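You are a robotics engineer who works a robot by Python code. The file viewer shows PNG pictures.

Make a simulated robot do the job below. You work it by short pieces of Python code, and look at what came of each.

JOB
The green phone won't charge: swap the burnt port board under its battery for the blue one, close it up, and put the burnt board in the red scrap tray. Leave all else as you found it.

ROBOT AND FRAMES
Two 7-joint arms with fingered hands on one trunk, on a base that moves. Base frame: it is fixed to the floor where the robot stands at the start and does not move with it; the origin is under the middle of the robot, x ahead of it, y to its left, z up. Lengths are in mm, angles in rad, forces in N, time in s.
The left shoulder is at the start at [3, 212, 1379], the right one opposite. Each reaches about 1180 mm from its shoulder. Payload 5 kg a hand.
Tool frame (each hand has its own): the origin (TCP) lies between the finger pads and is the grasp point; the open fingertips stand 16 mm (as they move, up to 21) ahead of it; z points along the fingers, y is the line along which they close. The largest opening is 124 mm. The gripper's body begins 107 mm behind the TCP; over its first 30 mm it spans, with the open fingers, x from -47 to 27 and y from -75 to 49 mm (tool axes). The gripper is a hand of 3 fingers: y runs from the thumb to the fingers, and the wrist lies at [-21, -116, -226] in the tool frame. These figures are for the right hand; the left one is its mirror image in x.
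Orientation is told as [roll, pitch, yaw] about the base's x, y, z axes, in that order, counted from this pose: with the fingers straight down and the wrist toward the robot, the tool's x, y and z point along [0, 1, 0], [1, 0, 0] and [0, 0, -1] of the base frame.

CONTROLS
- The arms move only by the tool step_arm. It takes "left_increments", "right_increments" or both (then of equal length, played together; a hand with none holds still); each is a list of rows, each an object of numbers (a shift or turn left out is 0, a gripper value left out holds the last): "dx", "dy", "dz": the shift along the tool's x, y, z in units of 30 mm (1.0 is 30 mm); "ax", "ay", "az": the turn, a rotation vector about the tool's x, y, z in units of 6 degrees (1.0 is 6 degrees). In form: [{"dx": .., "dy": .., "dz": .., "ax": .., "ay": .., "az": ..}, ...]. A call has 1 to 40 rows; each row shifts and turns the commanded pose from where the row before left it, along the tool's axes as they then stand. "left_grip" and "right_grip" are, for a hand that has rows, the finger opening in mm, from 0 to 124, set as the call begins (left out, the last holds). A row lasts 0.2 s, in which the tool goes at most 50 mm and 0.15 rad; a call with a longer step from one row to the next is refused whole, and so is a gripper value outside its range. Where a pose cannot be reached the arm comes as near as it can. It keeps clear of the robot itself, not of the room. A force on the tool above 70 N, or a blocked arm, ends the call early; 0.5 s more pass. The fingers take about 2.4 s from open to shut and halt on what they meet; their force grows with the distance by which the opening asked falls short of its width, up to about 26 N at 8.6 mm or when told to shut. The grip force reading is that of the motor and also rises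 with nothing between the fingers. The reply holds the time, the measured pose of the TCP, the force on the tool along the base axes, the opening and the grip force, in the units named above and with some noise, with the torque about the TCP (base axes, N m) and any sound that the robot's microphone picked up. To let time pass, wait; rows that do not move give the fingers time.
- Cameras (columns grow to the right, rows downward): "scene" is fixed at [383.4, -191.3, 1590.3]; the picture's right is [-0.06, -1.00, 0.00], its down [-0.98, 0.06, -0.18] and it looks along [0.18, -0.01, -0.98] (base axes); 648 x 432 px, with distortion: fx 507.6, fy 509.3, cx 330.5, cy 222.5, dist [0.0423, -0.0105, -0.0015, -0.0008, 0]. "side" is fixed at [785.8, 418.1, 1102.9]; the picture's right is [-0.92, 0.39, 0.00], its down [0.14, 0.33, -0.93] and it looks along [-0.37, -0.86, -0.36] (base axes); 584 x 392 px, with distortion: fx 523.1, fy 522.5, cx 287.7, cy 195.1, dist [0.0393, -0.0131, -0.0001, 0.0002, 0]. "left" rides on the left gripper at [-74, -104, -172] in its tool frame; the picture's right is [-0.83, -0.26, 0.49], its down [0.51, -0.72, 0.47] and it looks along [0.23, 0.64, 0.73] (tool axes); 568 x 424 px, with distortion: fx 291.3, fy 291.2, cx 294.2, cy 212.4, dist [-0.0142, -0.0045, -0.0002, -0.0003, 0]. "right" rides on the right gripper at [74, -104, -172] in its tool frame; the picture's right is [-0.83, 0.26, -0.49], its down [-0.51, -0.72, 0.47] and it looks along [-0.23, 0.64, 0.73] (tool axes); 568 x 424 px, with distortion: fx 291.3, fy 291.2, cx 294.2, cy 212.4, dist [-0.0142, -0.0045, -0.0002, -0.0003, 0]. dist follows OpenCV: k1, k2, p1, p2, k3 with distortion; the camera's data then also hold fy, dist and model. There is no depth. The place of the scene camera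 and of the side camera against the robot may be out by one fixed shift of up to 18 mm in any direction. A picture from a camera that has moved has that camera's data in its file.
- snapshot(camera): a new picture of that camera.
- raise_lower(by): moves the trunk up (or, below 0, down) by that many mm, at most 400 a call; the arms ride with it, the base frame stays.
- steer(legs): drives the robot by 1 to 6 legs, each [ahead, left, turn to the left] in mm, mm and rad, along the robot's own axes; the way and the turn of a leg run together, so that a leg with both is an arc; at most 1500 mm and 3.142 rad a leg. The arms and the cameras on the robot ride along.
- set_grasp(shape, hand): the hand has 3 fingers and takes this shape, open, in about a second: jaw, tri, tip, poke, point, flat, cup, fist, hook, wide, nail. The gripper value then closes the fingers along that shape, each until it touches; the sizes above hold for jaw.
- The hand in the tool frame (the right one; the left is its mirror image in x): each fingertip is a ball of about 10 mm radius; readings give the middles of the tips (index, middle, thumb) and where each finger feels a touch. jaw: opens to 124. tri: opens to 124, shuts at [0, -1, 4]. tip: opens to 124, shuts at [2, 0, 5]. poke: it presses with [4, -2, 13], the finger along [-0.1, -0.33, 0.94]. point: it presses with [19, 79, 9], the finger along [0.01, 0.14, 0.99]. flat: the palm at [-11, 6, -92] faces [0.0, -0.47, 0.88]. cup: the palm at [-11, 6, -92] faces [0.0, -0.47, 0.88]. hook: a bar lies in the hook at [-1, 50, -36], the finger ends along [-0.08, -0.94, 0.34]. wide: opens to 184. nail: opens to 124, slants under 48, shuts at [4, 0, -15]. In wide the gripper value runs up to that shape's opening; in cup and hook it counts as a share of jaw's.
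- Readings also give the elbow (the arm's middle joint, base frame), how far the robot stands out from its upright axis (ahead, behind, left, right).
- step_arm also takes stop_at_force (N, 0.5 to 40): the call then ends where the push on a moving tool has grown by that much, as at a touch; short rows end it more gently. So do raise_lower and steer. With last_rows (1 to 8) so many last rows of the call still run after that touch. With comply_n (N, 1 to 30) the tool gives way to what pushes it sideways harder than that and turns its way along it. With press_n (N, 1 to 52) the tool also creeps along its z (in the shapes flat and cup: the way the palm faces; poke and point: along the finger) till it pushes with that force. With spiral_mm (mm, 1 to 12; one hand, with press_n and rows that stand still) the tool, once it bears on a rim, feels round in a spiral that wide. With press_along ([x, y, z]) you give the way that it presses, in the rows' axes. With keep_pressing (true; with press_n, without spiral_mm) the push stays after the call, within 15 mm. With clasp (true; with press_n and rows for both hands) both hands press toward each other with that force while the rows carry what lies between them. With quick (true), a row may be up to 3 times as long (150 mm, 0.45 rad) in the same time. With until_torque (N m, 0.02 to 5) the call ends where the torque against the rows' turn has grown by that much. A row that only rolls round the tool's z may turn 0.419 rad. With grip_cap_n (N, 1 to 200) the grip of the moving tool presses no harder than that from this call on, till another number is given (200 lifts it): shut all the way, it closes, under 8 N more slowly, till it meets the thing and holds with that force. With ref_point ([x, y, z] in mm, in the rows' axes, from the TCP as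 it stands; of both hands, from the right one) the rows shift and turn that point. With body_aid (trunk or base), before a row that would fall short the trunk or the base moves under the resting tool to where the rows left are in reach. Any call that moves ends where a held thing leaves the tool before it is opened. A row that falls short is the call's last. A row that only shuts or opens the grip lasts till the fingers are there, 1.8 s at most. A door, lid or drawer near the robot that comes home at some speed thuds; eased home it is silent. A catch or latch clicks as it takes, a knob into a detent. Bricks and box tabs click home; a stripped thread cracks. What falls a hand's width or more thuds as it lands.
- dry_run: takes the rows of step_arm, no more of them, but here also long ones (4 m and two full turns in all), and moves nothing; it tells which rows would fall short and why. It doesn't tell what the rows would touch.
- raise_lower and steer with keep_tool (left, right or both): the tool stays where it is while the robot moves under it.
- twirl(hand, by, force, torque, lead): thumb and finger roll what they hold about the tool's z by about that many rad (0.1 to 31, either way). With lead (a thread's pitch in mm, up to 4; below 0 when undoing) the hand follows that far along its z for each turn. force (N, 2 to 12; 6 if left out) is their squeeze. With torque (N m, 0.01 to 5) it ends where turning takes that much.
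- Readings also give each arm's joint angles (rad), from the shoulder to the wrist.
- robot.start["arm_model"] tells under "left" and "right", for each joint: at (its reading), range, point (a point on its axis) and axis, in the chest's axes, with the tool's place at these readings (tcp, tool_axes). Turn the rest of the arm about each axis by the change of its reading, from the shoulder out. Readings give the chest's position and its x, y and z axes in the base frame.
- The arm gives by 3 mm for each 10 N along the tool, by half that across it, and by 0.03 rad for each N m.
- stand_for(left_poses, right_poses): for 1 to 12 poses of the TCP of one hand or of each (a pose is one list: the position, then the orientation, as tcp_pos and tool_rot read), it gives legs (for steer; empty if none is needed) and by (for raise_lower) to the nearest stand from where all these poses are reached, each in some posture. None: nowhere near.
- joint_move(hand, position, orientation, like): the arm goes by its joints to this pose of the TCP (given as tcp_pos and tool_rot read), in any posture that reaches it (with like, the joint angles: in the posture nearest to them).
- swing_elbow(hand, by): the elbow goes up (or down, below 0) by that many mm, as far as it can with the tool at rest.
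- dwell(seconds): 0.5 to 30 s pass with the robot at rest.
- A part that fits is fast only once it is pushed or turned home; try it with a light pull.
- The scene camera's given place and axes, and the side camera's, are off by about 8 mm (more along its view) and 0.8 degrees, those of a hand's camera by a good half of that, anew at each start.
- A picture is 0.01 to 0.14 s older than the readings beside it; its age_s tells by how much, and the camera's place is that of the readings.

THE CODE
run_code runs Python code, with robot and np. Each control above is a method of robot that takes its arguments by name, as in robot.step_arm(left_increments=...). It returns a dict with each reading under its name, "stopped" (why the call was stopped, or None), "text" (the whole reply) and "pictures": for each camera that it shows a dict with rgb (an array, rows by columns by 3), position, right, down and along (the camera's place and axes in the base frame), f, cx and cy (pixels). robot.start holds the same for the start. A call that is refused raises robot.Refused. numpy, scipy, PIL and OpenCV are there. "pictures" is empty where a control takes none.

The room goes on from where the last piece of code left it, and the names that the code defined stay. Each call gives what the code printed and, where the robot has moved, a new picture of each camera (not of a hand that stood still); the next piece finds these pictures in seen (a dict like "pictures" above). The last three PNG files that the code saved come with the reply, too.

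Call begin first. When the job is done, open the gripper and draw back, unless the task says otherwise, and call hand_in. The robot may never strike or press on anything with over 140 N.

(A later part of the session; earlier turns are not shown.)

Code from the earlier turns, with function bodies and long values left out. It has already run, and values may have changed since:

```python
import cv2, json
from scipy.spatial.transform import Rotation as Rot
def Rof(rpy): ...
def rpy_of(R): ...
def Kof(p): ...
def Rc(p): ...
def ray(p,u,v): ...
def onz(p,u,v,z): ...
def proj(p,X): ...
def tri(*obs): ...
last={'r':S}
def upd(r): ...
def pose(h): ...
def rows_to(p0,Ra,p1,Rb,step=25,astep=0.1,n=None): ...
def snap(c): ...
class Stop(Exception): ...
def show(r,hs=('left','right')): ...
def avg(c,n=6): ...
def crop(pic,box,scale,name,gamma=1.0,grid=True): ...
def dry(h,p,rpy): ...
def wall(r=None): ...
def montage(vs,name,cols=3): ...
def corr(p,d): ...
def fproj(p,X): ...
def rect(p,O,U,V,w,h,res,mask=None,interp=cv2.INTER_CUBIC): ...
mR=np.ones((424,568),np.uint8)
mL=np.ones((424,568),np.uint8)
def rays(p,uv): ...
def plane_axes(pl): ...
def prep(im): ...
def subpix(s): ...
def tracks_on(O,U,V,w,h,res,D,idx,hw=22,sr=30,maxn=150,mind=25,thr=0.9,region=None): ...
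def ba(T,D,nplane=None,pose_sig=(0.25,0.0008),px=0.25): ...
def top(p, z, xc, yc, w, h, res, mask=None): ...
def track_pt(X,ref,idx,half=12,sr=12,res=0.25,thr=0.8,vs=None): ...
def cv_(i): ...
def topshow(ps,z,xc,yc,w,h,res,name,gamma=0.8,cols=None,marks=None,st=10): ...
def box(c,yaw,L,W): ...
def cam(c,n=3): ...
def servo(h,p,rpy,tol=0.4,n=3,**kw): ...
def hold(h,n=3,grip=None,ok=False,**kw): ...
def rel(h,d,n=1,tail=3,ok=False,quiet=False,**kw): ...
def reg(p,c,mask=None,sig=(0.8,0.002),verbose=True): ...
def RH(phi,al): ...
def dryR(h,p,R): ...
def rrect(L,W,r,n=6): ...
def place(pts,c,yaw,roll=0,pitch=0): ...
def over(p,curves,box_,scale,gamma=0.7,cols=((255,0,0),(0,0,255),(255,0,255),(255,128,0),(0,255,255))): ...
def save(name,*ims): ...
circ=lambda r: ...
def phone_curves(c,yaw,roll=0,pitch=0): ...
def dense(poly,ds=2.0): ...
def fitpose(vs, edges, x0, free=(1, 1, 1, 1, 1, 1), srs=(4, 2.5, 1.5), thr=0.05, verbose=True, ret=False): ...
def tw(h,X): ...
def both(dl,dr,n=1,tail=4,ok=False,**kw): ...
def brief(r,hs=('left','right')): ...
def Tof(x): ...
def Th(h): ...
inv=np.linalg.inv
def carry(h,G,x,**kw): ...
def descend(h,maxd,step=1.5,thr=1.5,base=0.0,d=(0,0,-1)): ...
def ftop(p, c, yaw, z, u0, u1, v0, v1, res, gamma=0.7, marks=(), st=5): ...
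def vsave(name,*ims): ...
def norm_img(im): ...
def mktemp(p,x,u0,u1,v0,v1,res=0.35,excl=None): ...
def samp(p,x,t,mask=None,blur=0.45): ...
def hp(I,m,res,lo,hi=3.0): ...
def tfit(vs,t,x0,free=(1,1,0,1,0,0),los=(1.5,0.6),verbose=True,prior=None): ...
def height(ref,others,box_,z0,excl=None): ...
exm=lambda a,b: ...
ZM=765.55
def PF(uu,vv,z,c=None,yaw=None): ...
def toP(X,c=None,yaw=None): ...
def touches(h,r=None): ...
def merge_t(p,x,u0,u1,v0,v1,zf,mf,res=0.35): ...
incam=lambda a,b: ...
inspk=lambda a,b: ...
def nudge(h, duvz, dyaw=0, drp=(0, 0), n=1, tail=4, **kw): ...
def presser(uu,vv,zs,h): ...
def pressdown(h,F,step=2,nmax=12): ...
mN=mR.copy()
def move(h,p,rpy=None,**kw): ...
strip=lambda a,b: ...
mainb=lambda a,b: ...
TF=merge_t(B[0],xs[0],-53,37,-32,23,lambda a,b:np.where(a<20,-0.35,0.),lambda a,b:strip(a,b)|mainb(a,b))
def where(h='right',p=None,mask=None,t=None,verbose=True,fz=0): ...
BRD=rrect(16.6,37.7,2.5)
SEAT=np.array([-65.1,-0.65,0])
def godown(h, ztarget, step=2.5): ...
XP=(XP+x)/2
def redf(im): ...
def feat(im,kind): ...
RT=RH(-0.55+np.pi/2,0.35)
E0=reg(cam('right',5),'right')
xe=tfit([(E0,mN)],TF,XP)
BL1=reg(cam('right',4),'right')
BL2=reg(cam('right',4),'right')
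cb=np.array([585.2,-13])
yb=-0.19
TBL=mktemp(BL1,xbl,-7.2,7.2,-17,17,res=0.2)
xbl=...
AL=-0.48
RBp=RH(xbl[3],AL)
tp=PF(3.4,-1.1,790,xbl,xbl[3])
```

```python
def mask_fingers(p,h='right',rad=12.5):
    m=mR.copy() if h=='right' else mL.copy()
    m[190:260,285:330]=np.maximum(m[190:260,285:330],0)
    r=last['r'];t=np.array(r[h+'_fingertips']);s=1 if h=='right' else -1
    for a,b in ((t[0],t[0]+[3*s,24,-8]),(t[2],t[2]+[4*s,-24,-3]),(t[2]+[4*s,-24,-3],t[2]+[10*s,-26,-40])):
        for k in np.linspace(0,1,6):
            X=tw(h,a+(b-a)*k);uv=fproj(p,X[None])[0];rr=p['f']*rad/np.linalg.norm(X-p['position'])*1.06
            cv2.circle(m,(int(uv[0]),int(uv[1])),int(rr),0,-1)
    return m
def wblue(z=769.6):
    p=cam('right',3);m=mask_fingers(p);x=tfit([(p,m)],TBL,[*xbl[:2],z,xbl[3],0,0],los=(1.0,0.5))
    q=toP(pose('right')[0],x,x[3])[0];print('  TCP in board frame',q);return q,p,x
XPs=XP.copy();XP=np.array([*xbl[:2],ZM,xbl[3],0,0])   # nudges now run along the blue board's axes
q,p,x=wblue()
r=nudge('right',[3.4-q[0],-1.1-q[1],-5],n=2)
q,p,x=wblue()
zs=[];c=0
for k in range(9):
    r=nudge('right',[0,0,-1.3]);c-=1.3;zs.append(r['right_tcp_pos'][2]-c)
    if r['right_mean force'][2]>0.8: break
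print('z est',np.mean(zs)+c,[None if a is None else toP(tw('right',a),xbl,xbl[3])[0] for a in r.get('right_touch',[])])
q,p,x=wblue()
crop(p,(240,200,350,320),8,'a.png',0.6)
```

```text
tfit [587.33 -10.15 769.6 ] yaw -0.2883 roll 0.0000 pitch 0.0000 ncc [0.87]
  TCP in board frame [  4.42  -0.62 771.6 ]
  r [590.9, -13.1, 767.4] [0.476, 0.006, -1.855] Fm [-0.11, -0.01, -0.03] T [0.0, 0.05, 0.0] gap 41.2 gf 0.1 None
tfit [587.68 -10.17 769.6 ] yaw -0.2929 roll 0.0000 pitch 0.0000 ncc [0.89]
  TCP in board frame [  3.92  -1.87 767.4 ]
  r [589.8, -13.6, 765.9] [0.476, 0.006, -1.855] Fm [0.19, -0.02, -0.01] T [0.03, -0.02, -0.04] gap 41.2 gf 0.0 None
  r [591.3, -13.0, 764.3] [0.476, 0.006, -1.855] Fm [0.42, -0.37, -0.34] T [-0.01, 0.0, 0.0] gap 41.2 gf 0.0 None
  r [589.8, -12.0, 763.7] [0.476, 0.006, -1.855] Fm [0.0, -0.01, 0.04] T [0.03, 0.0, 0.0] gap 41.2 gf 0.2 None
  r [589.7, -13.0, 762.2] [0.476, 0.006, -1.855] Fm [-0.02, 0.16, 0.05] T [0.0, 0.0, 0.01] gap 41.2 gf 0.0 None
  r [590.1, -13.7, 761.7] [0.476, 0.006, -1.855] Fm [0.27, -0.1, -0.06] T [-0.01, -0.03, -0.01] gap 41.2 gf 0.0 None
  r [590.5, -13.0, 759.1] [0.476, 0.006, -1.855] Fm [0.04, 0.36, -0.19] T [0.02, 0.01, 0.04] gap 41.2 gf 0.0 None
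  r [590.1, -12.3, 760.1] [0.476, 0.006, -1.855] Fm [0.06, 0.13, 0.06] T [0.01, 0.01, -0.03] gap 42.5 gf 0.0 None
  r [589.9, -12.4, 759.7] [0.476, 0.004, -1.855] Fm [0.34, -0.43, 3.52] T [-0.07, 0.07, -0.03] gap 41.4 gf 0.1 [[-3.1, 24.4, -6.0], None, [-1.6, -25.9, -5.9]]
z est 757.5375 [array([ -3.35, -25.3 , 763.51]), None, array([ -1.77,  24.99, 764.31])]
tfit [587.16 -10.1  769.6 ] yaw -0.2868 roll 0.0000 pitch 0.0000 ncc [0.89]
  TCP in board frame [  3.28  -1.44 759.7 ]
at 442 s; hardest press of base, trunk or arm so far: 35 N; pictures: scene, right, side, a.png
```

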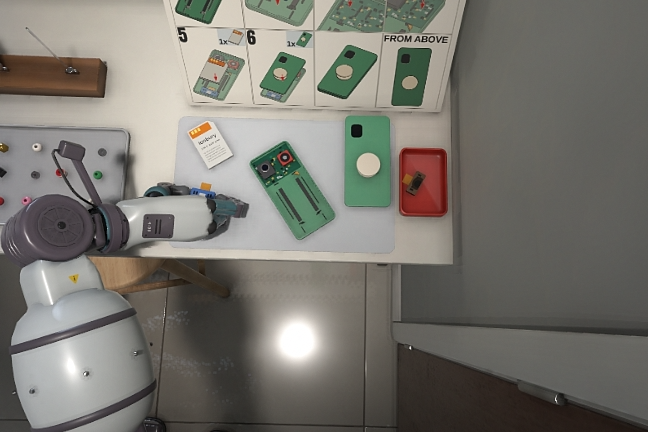

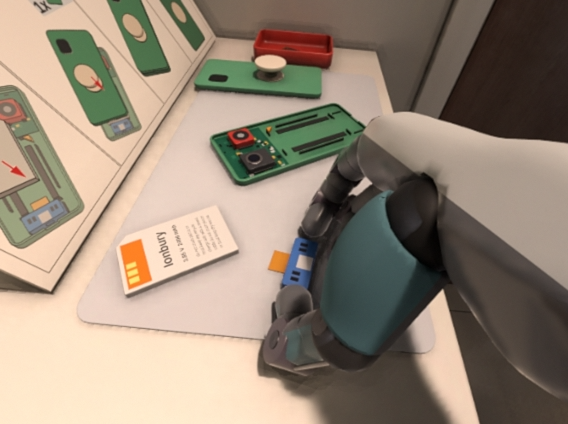

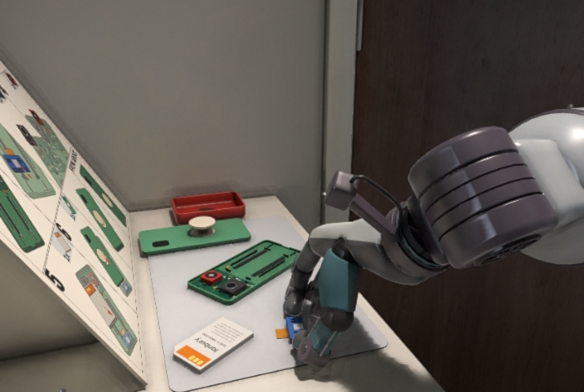

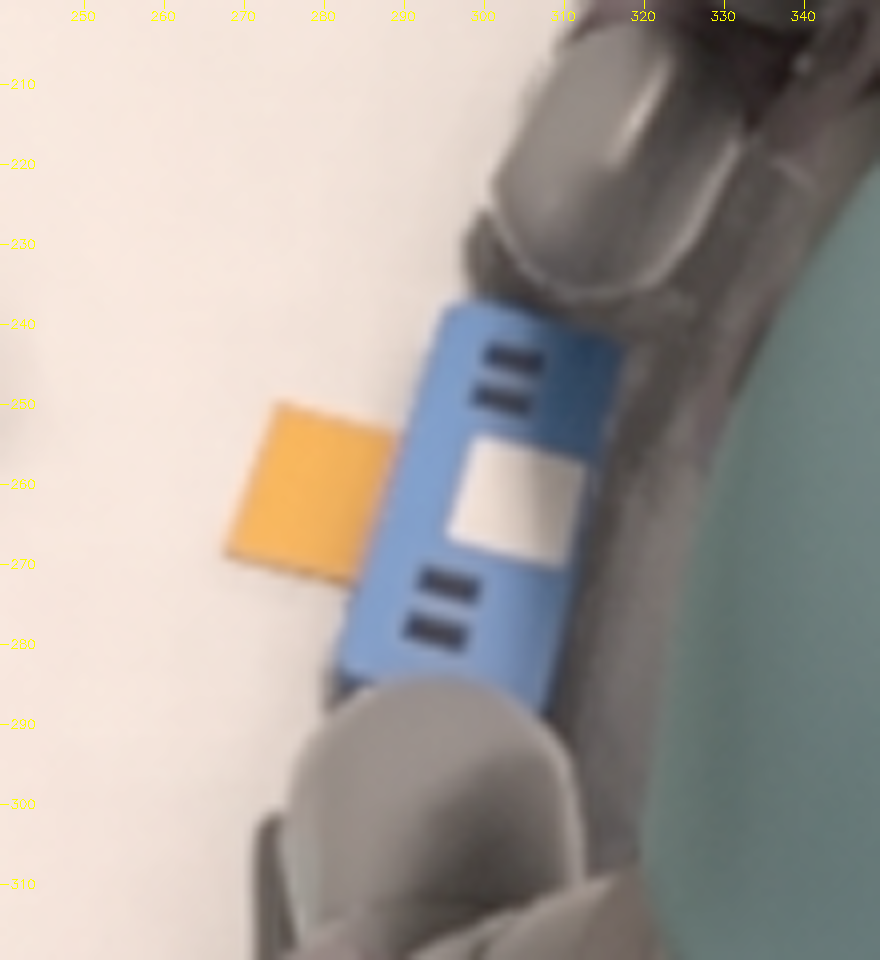

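```python
r=nudge('right',[0,0,3.0])
r=nudge('right',[1.5,0.3,1.7],right_grip=37)
q,p,x=wblue()
r=hold('right',12,grip=0,grip_cap_n=7,ok=True)
print([None if a is None else toP(tw('right',a),xbl,xbl[3])[0] for a in r.get('right_touch',[])])
q,p0b,x=wblue()
r=nudge('right',[0,0,8],n=4)
p=cam('right',3);SD=cam('side',4)
crop(np.hstack([p0b['rgb'][215:305,255:335],p['rgb'][215:305,255:335]]),(0,0,160,90),9,'a.png',0.6,grid=False)
crop(SD,(265,280,350,360),9,'b.png',0.6)
```

```text
r [589.0, -13.6, 760.3] [0.476, 0.008, -1.856] Fm [0.05, -0.19, 0.25] T [0.02, 0.03, 0.03] gap 41.2 gf 0.1 None
  r [591.9, -13.8, 761.1] [0.476, 0.008, -1.856] Fm [-0.08, 0.16, 0.01] T [0.0, 0.02, 0.0] gap 36.6 gf 0.0 None
tfit [588.59 -10.63 769.6 ] yaw -0.3013 roll 0.0000 pitch 0.0000 ncc [0.85]
  TCP in board frame [  4.1   -2.04 761.1 ]
t 447.3 stopped: None
  right pos [591.8, -13.7, 761.1] rot [0.476, 0.008, -1.856] F [-0.2, 0.2, -0.4] T [0.01, -0.03, -0.03] gap 30.6 gf 6.9 elb [73.6, 31.5, 915.3]
  * left_mean force [0.13, -0.01, -0.09]
  * right_mean force [0.1, 0.07, 0.29]
  * right_touch [[-1.4, 19.2, -7.2], None, [-1.9, -19.3, -5.6]]
  tips [[3.9, 25.4, -14.2], [-13.1, -2.0, -70.9], [3.1, -26.7, -16.2]]
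[array([ -0.21, -20.85, 766.7 ]), None, array([  0.27,  17.66, 765.36])]
tfit [589.1  -10.27 769.6 ] yaw -0.3057 roll 0.0000 pitch 0.0000 ncc [0.82]
  TCP in board frame [  3.6   -2.46 761.1 ]
  r [592.0, -14.5, 767.8] [0.476, 0.008, -1.856] Fm [-0.16, -0.1, -0.28] T [-0.02, -0.06, -0.03] gap 30.6 gf 7.6 [[-1.3, 18.8, -6.7], None, [-1.9, -18.7, -6.0]]
at 449 s; hardest press of base, trunk or arm so far: 35 N; pictures: scene, right, side, a.png, b.png
```

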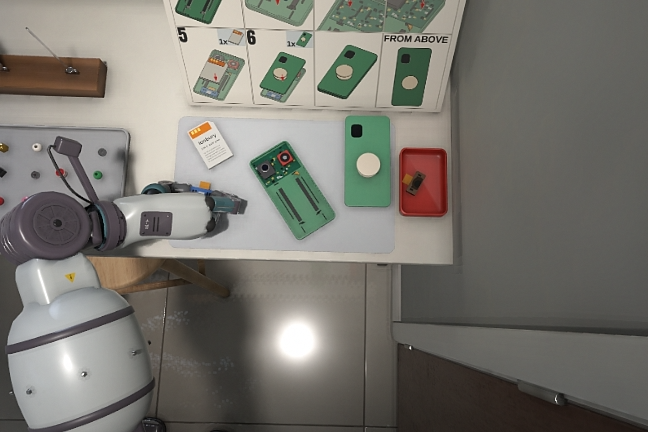

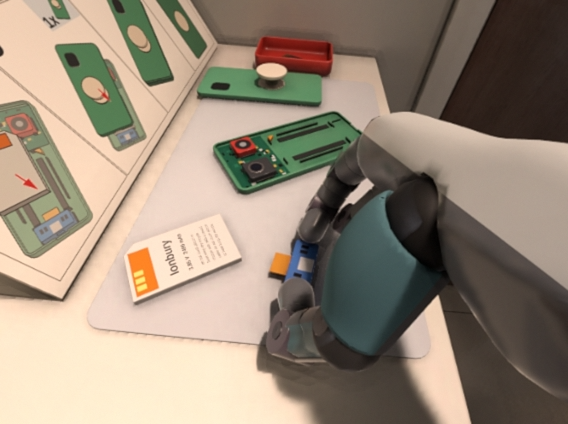

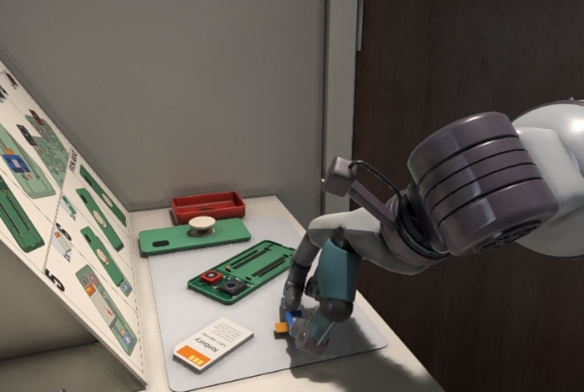

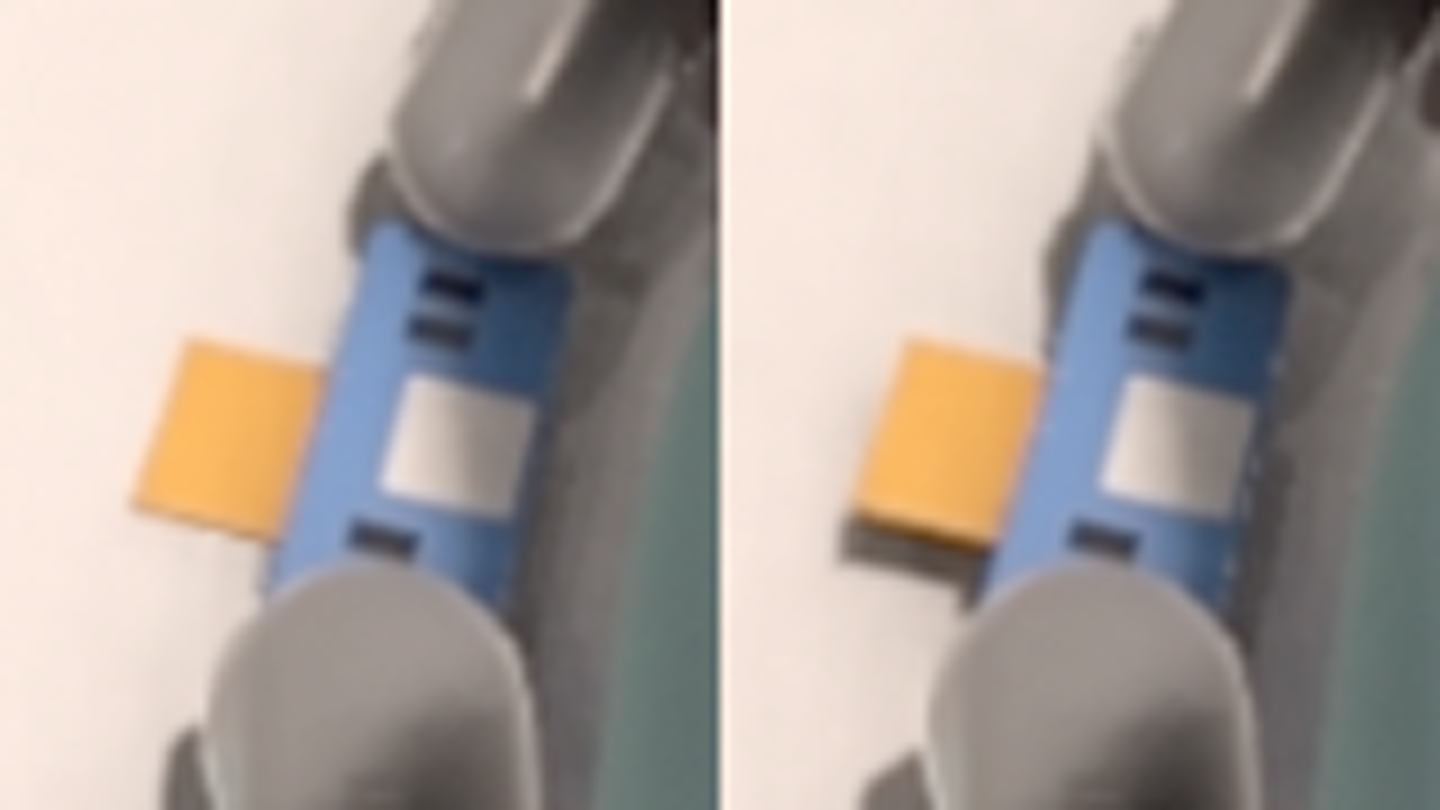

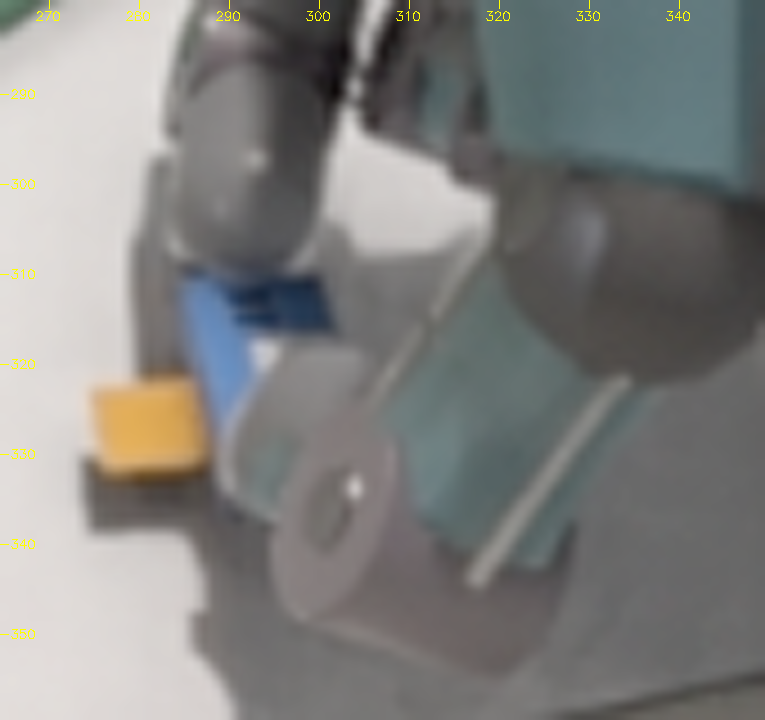

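```python
TAB=np.array([[21,8,-6.3],[8.3,8,-6.3],[8.3,-7.8,-6.3],[21,-7.8,-6.3]])
EB=[(rrect(16.6,37.7,2.0)-[0,0,0.2],'all','blue',lambda X,N,vi:(abs(N[:,0])>0.95)&(abs(X[:,1])<16),1.0),(TAB,'all','orange',lambda X,N,vi:X[:,0]>10.5,1.0),
    (np.array([[2.7,5.25,0],[-7.6,5.25,0],[-7.6,-5.2,0],[2.7,-5.2,0]]),'all','notblue',lambda X,N,vi:N[:,0]>-0.5,1.0)]
m0=mask_fingers(p0b) if False else mask_fingers(p)
xm=fitpose([(p0b,m0)],EB,[589.1,-10.3,769.6,-0.29,0,0],free=(1,1,0,1,0,0),srs=(2.5,1.5))
xh=fitpose([(p,m0),(SD,None)],EB,[589.1,-10.3,777,-0.29,0,0],free=(1,1,1,1,0,0),srs=(2.5,1.5))
save('a.png',over(p,[place(e[0],xh[:3],*xh[3:]) for e in EB],(255,215,335,305),9),over(SD,[place(e[0],xh[:3],*xh[3:]) for e in EB],(265,295,320,350),12))
Gb=inv(Th('right'))@Tof(xh);print(Gb[:3,3])
XP=XPs.copy();XP[3]=0.515
def seatpose(h): return [*PF(-65.0,-0.65,772.2+h,XP,XP[3]),XP[3],0,0]
r=nudge('right',[0,0,30],n=5,tail=0)
r=carry('right',Gb,seatpose(32),step=8,astep=0.05,tail=1);print(wall())
r=carry('right',Gb,seatpose(12),step=4,tail=3);print(wall())
```

```text
fit [588.85 -10.01 769.6 ] yaw -0.2532 roll 0.0000 pitch 0.0000 n [74] med 0.19
fit [587.89 -11.64 774.22] yaw -0.2340 roll 0.0000 pitch 0.0000 n [69 68] med 0.33
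[-1.28 -1.65 -7.87]
  r [591.3, -13.5, 799.4] [0.476, 0.008, -1.856] Fm None T [-0.01, -0.01, -0.01] gap 30.6 gf 7.0 [[-1.7, 19.3, -7.4], None, [-3.0, -19.3, -5.5]]
t 457.6 stopped: None
  right pos [536.2, -186.8, 797.5] rot [0.474, 0.002, -1.104] F [1.0, 0.3, 0.6] T [0.02, 0.03, 0.01] gap 29.8 gf 7.1 elb [-58.4, -224.5, 982.5]
  * right_touch [[-0.6, 17.0, -6.6], None, [-1.9, -20.4, -4.9]]
t 457.6 stopped: None
  right pos [536.2, -186.8, 797.5] rot [0.474, 0.002, -1.104] F [1.0, 0.3, 0.6] T [0.02, 0.03, 0.01] gap 29.8 gf 7.1 elb [-58.4, -224.5, 982.5]
  * right_touch [[-0.6, 17.0, -6.6], None, [-1.9, -20.4, -4.9]]
Traceback (most recent call last):
  File "code76", line 13, in <module>
    r=carry('right',Gb,seatpose(32),step=8,astep=0.05,tail=1);print(wall())
  File "code43", line 10, in carry
    T=Tof(x)@inv(G);return move(h,T[:3,3],T[:3,:3],**kw)
                           ~~~~^^^^^^^^^^^^^^^^^^^^^^^^^
  File "code62", line 15, in move
    if wall()<45: show(r,(h,));raise Stop('wall margin %.0f'%wall())
                               ^^^^^^^^^^^^^^^^^^^^^^^^^^^^^^^^^^^^^
Stop: wall margin 35
at 458 s; hardest press of base, trunk or arm so far: 35 N; pictures: scene, right, side, a.png
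```

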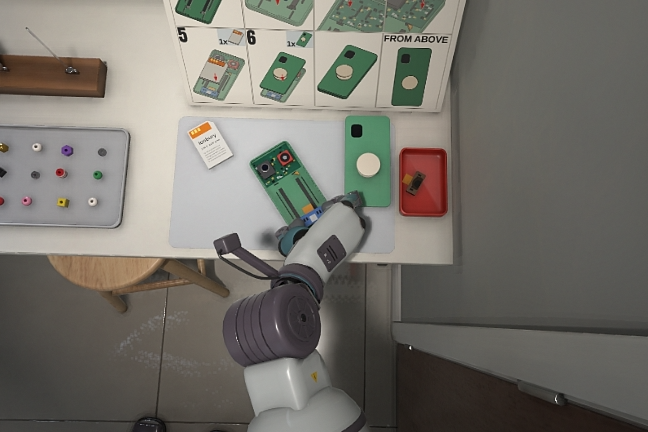

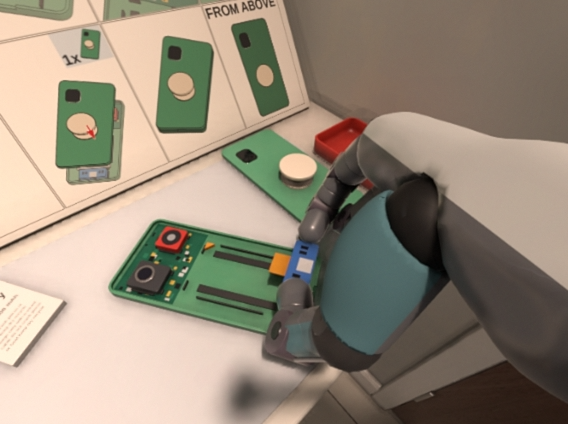

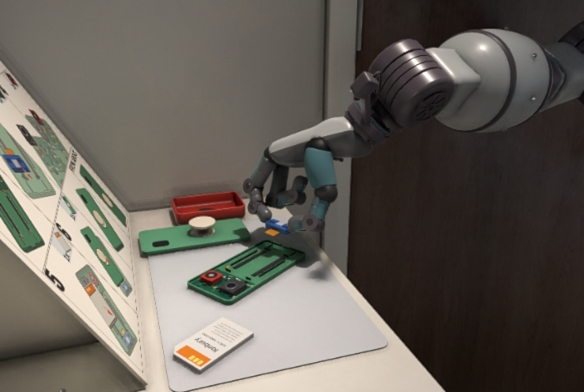

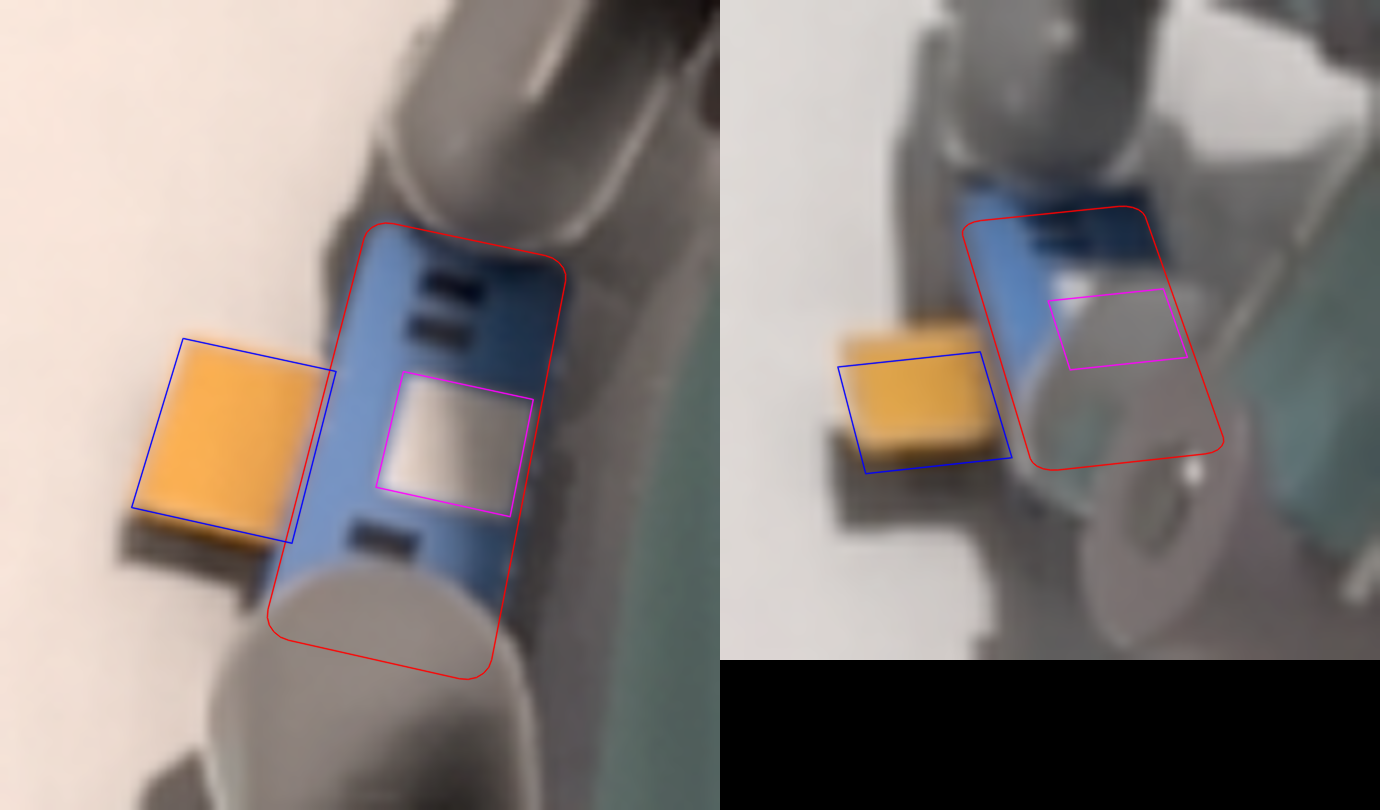

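```python
r=upd(robot.swing_elbow(hand='right',by=-40));show(r,('right',));print(wall())
p0r=reg(p0b,'right')
top_in=lambda a,b:(abs(a)<7.4)&(abs(b)<17.5)
tab_in=lambda a,b:(a>11)&(a<24)&(abs(b)<11)
TBL2=merge_t(BL1,xbl,-7.5,24,-18,18,lambda a,b:np.where(a>9,-6.5,0.),lambda a,b:top_in(a,b)|tab_in(a,b),res=0.2)
mB=np.ones((424,568),np.uint8);cv2.circle(mB,(313,222),22,0,-1);cv2.circle(mB,(296,298),23,0,-1)
xm=tfit([(p0r,mB)],TBL2,[589,-10.3,769.7,-0.29,0,0],los=(1,0.5))
xm2=tfit([(p0r,mB)],TBL,[589,-10.3,769.7,-0.29,0,0],los=(1,0.5))
CH=[rrect(5.2,2.7,0.2)+[1.1,b,0] for b in (13.75,9.35,-9.35,-13.75)]
BLM=[rrect(16.6,37.7,2.0),TAB,EB[2][0]]+CH
p1=reg(cam('right',4),'right')
def Tc(p):
    T=np.eye(4);T[:3,:3]=Rc(p);T[:3,3]=p['position'];return T
def xof(T):
    R=T[:3,:3];e=Rot.from_matrix(R).as_euler('xyz');return np.array([*T[:3,3],e[2],e[0],e[1]])
Cb=inv(Tc(p0r))@Tof(xm)
xn=xof(Tc(p1)@Cb);print('predicted now',xn)
SD=cam('side',5);SC=cam('scene',5)
x2=tfit([(p1,mB)],TBL,xn,los=(1,0.5))
dr=lambda x:[place(e,x[:3],*x[3:]) for e in BLM]
save('a.png',over(p0r,dr(xm),(255,225,325,295),10),over(p1,dr(xn),(255,225,325,295),10))
save('b.png',over(SD,dr(xn),(255,205,305,245),16),over(SC,dr(xn),(292,195,332,235),16))
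```

```text
t 458.6 stopped: None
  right pos [538.4, -189.1, 797.9] rot [0.474, 0.004, -1.104] F [0.9, -1.2, -0.3] T [0.01, -0.01, -0.02] gap 29.8 gf 6.9 elb [-64.9, -156.8, 946.1]
  * right_touch [[-1.1, 17.8, -7.3], None, [-2.3, -19.9, -5.6]]
102.35899999999998
reg n 6 med px 0.03 shift near TCP [-0.35 -0.57  0.35] rot mrad [-0.55 -0.41 -0.11]
tfit [588.46 -10.95 769.7 ] yaw -0.2581 roll 0.0000 pitch 0.0000 ncc [0.89]
tfit [588.51 -10.95 769.7 ] yaw -0.2765 roll 0.0000 pitch 0.0000 ncc [0.87]
reg n 16 med px 0.04 shift near TCP [ 0.54  0.41 -0.22] rot mrad [ 0.95 -0.2   1.43]
predicted now [ 533.84 -186.62  807.25    0.49   -0.      0.  ]
tfit [ 534.08 -185.64  807.25] yaw 0.4588 roll -0.0049 pitch 0.0013 ncc [0.97]
at 459 s; hardest press of base, trunk or arm so far: 35 N; pictures: scene, side, a.png, b.png
```

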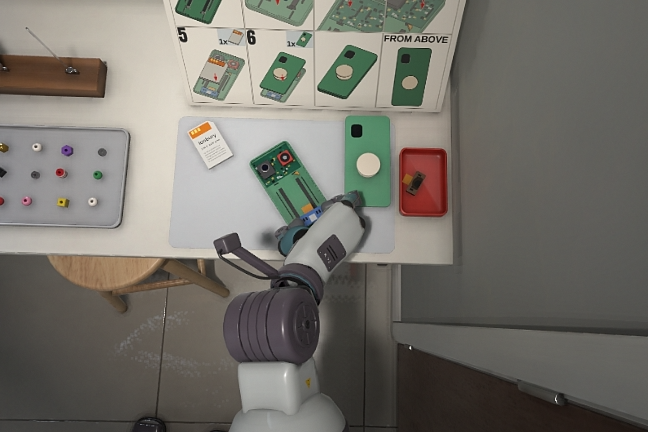

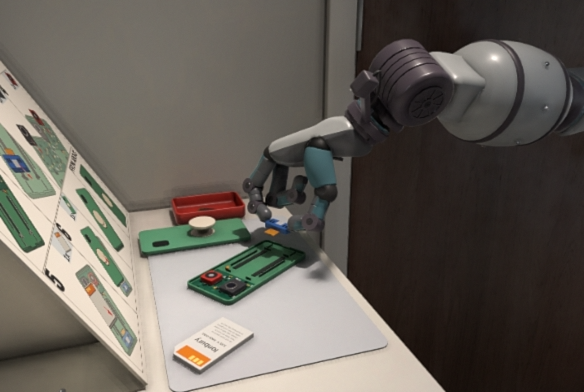

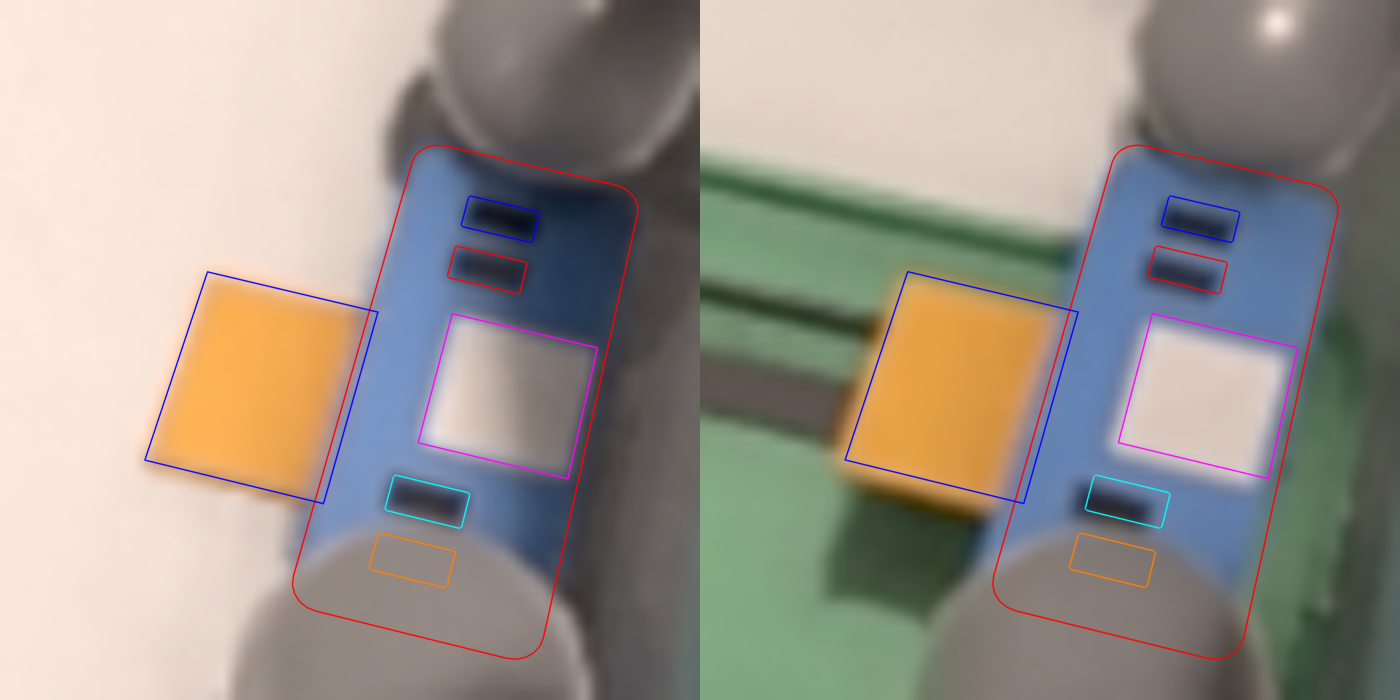

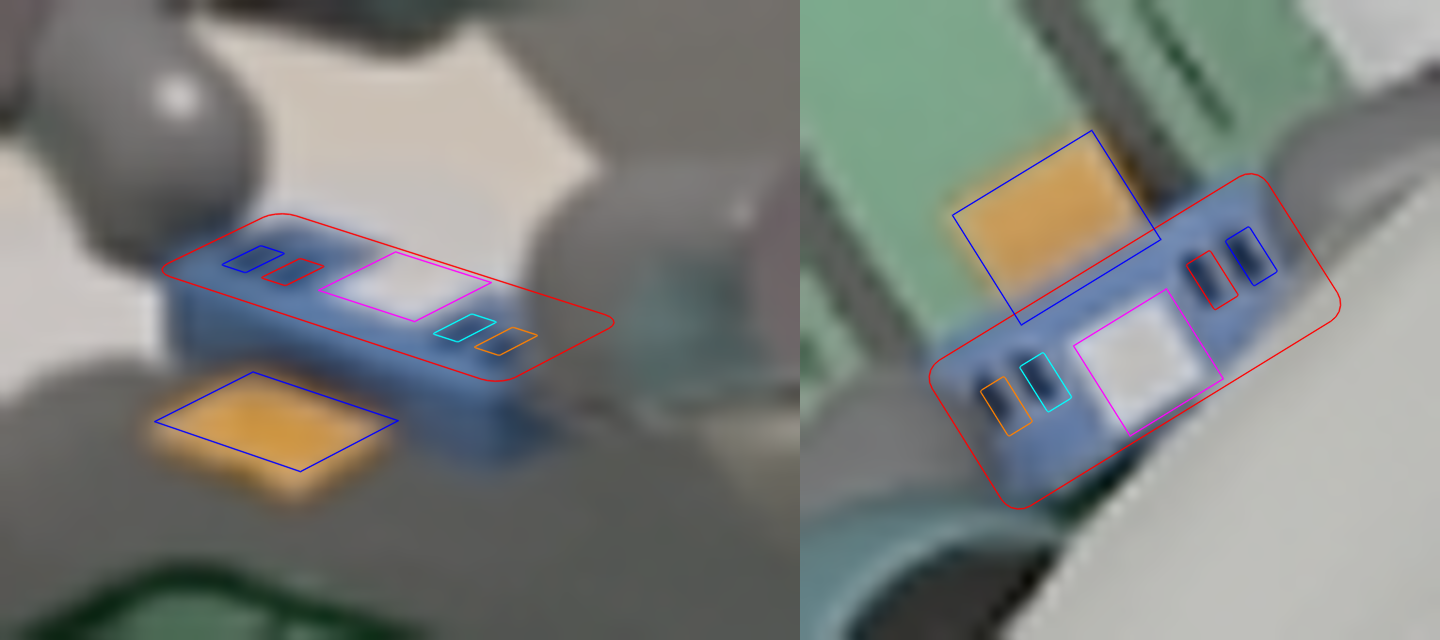

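```python
def occl_mask(p,curves,grow=1.5):
    m=np.ones(p['rgb'].shape[:2],np.uint8)
    pts=np.vstack([fproj(p,c) for c in curves]);h=cv2.convexHull(np.round(pts).astype(np.int32));cv2.fillConvexPoly(m,h,0)
    k=int(2*round(grow)+1);return cv2.erode(m,np.ones((k,k),np.uint8))
def meas_board(z0,show_=True,fz=1):
    global XP,xn
    p=reg(cam('right',4),'right',verbose=False);SD=cam('side',5);SC=cam('scene',5)
    xn=xof(Tc(p)@Cb);xn[4:]=0
    if z0 is not None: xn[2]=z0
    mf=mR*mB*mask_fingers(p)
    oc=lambda q:occl_mask(q,[place(e,xn[:3],xn[3]) for e in (BLM[0],BLM[0]-[0,0,7],TAB)],2)
    xf=tfit([(p,mf*oc(p))],TF,XP,los=(1.0,0.6));xs=tfit([(SC,oc(SC))],TF,XP,los=(1.0,))
    x3=tfit([(p,mB),(SD,None),(SC,None)],TBL,xn,free=(1,1,fz,1,0,0),los=(1.0,0.7))
    x1=tfit([(p,mB)],TBL,x3,los=(0.5,),verbose=False);x4=tfit([(SC,None)],TBL,x3,los=(0.8,),verbose=False)
    XP=xf
    e=toP(x1[:3],xf,xf[3])[0]-[-65.0,-0.65,772.2];e2=toP(x4[:3],xs,xs[3])[0]-[-65.0,-0.65,772.2]
    print('ERR hand cam',e,'yaw %.4f'%(x1[3]-xf[3]),'| scene',e2,'yaw %.4f'%(x4[3]-xs[3]))
    if show_:
        se=[place(BLM[0]+[-65,-.65,0],[*xf[:2],772.2],xf[3]),place(TAB+[-65,-.65,0],[*xf[:2],772.2],xf[3])]
        c=fproj(SD,x1[None,:3])[0].astype(int)
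        save('a.png',over(p,se,(245,220,330,305),9),over(SD,se,(c[0]-30,c[1]-18,c[0]+30,c[1]+27),15,0.6))
    return e,x1[3]-xf[3],p,x1
Cb=inv(Tc(p1))@Tof(x2)
e,dy,p,x1=meas_board(None,False)
r=nudge('right',[-e[0],-e[1],12-e[2]],dyaw=-dy,n=6)
e,dy,p,x1=meas_board(None)
```

```text
tfit [ 587.39 -155.    765.55] yaw 0.5132 roll 0.0000 pitch 0.0000 ncc [0.98]
tfit [ 587.4  -154.71  765.55] yaw 0.5090 roll 0.0000 pitch 0.0000 ncc [0.95]
tfit [ 534.2  -185.56  807.3 ] yaw 0.4583 roll 0.0000 pitch 0.0000 ncc [0.97 0.64 0.89]
ERR hand cam [ 3.52  0.13 35.1 ] yaw -0.0545 | scene [ 3.53 -0.28 35.1 ] yaw -0.0429
  r [534.6, -189.4, 774.5] [0.47, 0.002, -1.052] Fm [-0.07, -0.07, -0.17] T [0.0, -0.01, -0.02] gap 29.8 gf 7.5 [[-1.4, 17.9, -7.1], None, [-1.7, -19.9, -4.9]]
tfit [ 587.42 -155.13  765.55] yaw 0.5138 roll 0.0000 pitch 0.0000 ncc [0.97]
tfit [ 587.39 -154.7   765.55] yaw 0.5083 roll 0.0000 pitch 0.0000 ncc [0.95]
tfit [ 531.51 -187.64  783.39] yaw 0.5070 roll 0.0000 pitch 0.0000 ncc [0.97 0.69 0.9 ]
ERR hand cam [ 0.14 -0.2  11.19] yaw -0.0008 | scene [ 0.23 -0.88 11.19] yaw 0.0052
at 461 s; hardest press of base, trunk or arm so far: 35 N; pictures: scene, right, side, a.png
```

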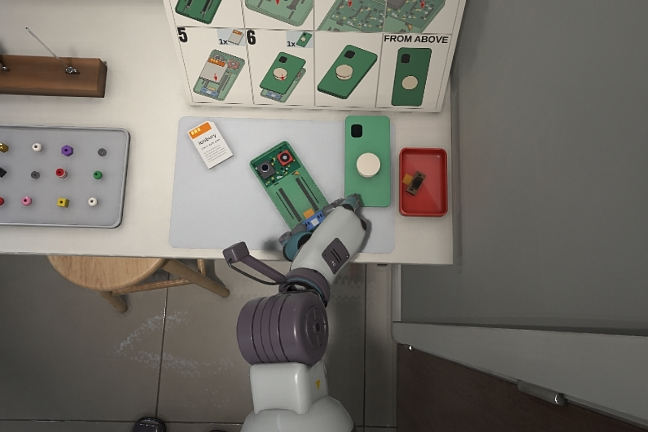

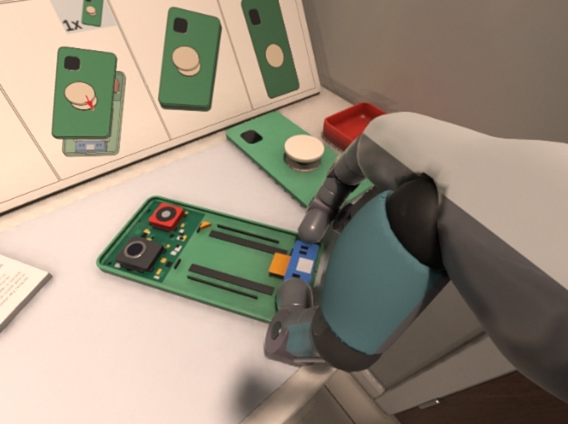

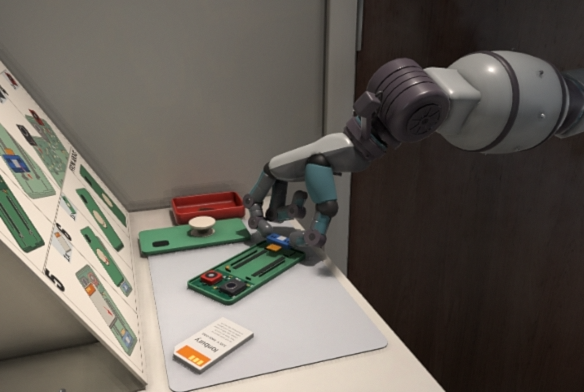

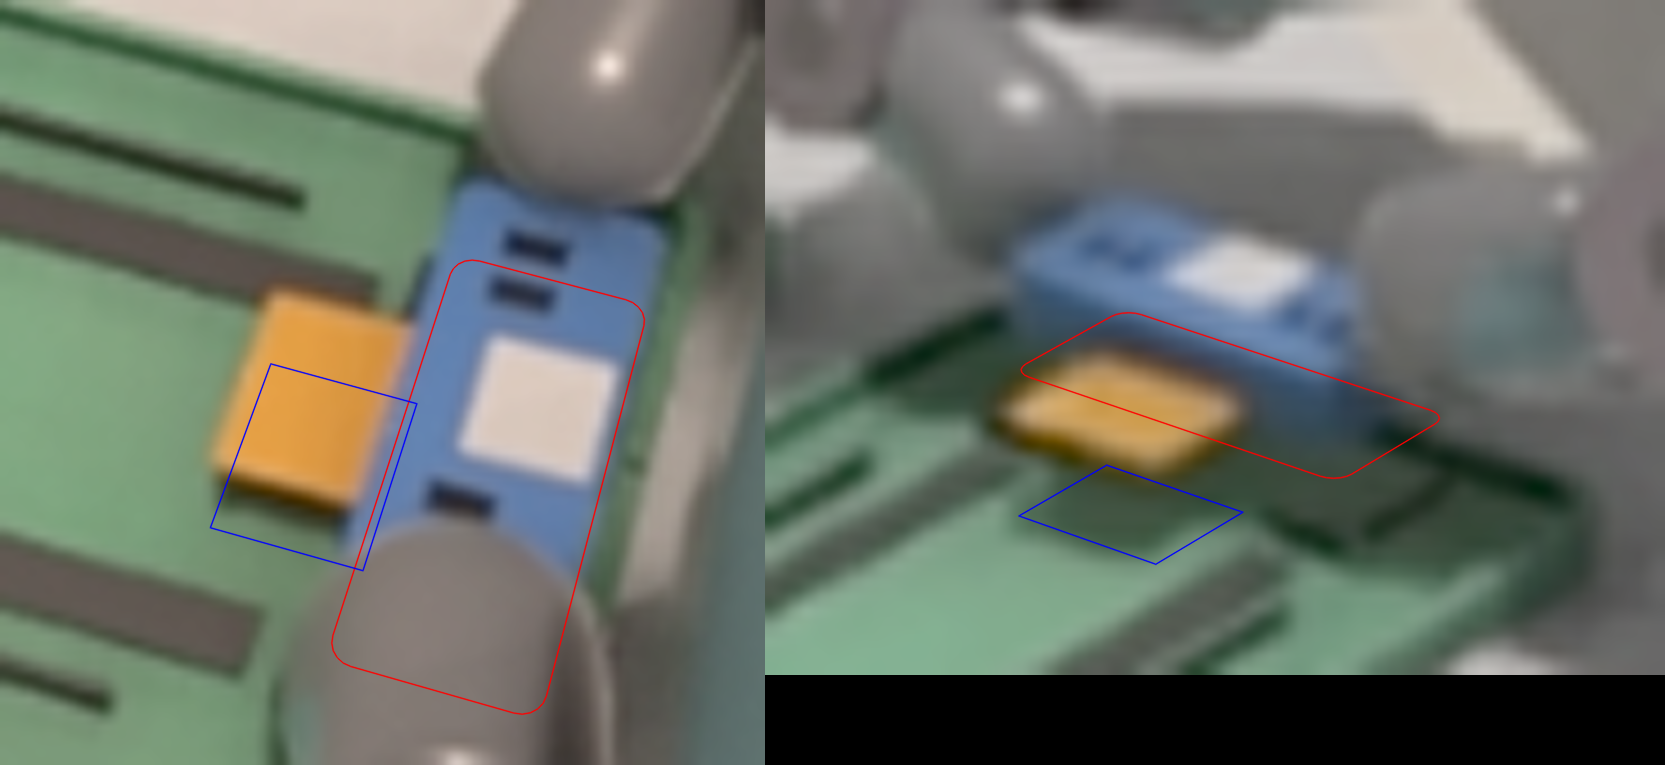

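```python
import inspect
r=meas_board(None)
print(r[0],r[1],r[3])
print(XP, pose('right'))
```

```text
tfit [ 587.42 -155.13  765.55] yaw 0.5139 roll 0.0000 pitch 0.0000 ncc [0.97]
tfit [ 587.39 -154.7   765.55] yaw 0.5083 roll 0.0000 pitch 0.0000 ncc [0.95]
tfit [ 531.51 -187.64  783.39] yaw 0.5071 roll 0.0000 pitch 0.0000 ncc [0.97 0.69 0.9 ]
ERR hand cam [ 0.15 -0.19 11.19] yaw -0.0015 | scene [ 0.23 -0.88 11.19] yaw 0.0054
[ 0.15 -0.19 11.19] -0.0014646843097804174 [ 531.36 -187.75  783.39    0.51    0.      0.  ]
[ 587.42 -155.13  765.55    0.51    0.      0.  ] (array([ 534.6, -189.4,  774.5]), array([[ 0.77,  0.5 ,  0.39],
       [ 0.44, -0.87,  0.23],
       [ 0.45, -0.  , -0.89]]))
at 461 s; hardest press of base, trunk or arm so far: 35 N; pictures: a.png
```

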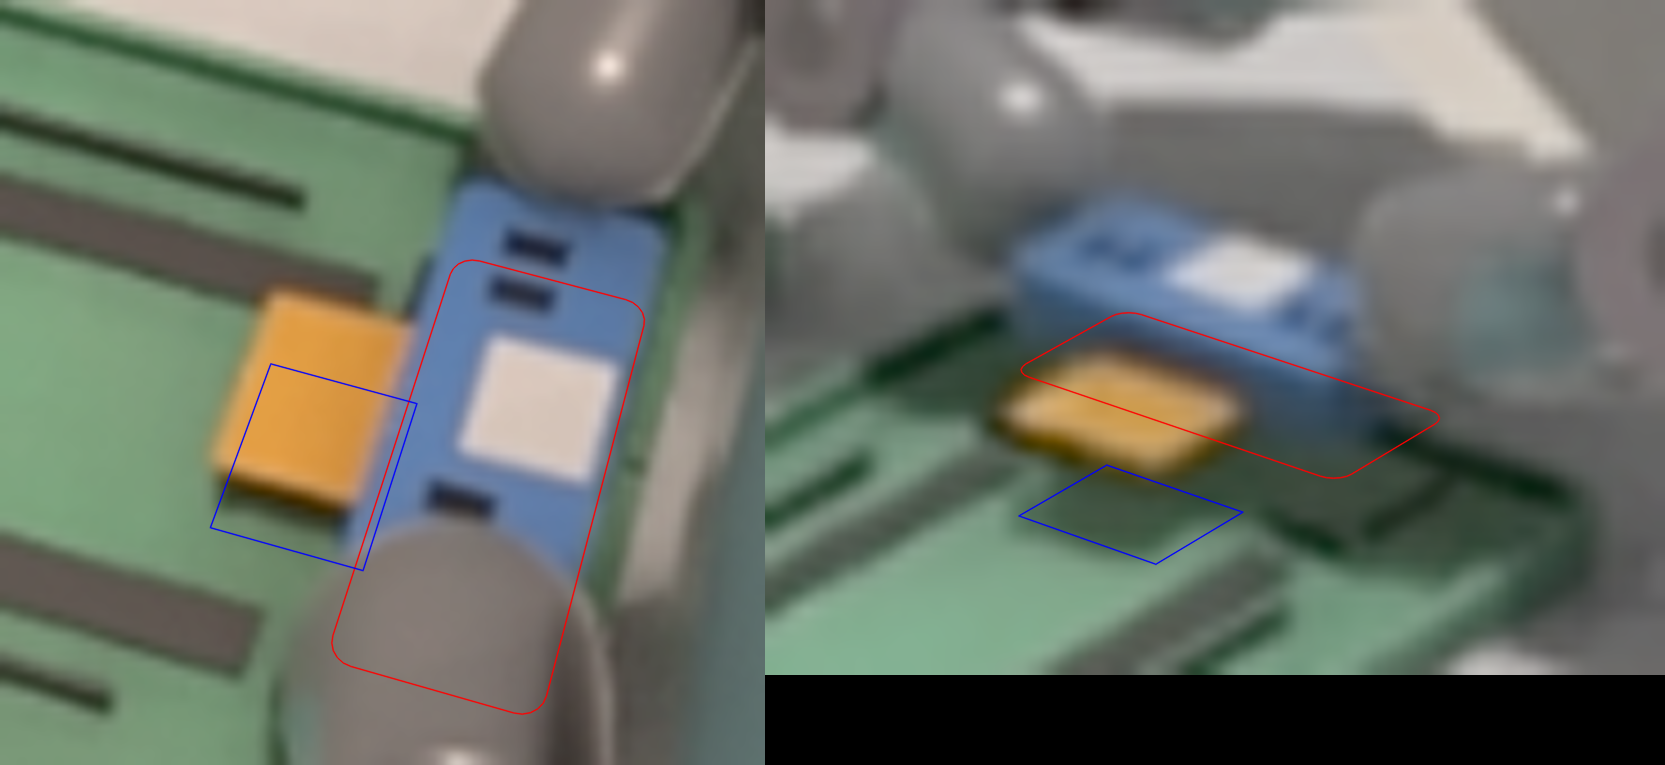

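```python
cB=XP[:2].copy();yB=XP[3]
nudge('right',[-0.15,0.4,-6.0],n=4,tail=5)
r=meas_board(None);print(wall())
```

```text
r [534.2, -188.5, 768.0] [0.47, 0.002, -1.052] Fm [-0.16, -0.05, -0.24] T [0.02, 0.01, -0.02] gap 29.8 gf 7.0 [[-1.2, 18.4, -6.9], None, [-2.1, -19.9, -4.9]]
tfit [ 587.7  -154.86  765.55] yaw 0.5122 roll 0.0000 pitch 0.0000 ncc [0.97]
tfit [ 587.39 -154.7   765.55] yaw 0.5081 roll 0.0000 pitch 0.0000 ncc [0.94]
tfit [ 530.52 -187.25  777.11] yaw 0.5111 roll 0.0000 pitch 0.0000 ncc [0.97 0.67 0.9 ]
ERR hand cam [-0.67  0.53  4.91] yaw -0.0022 | scene [-0.62 -0.16  4.91] yaw 0.0123
98.38300000000004
at 463 s; hardest press of base, trunk or arm so far: 35 N; pictures: scene, right, side, a.png
```

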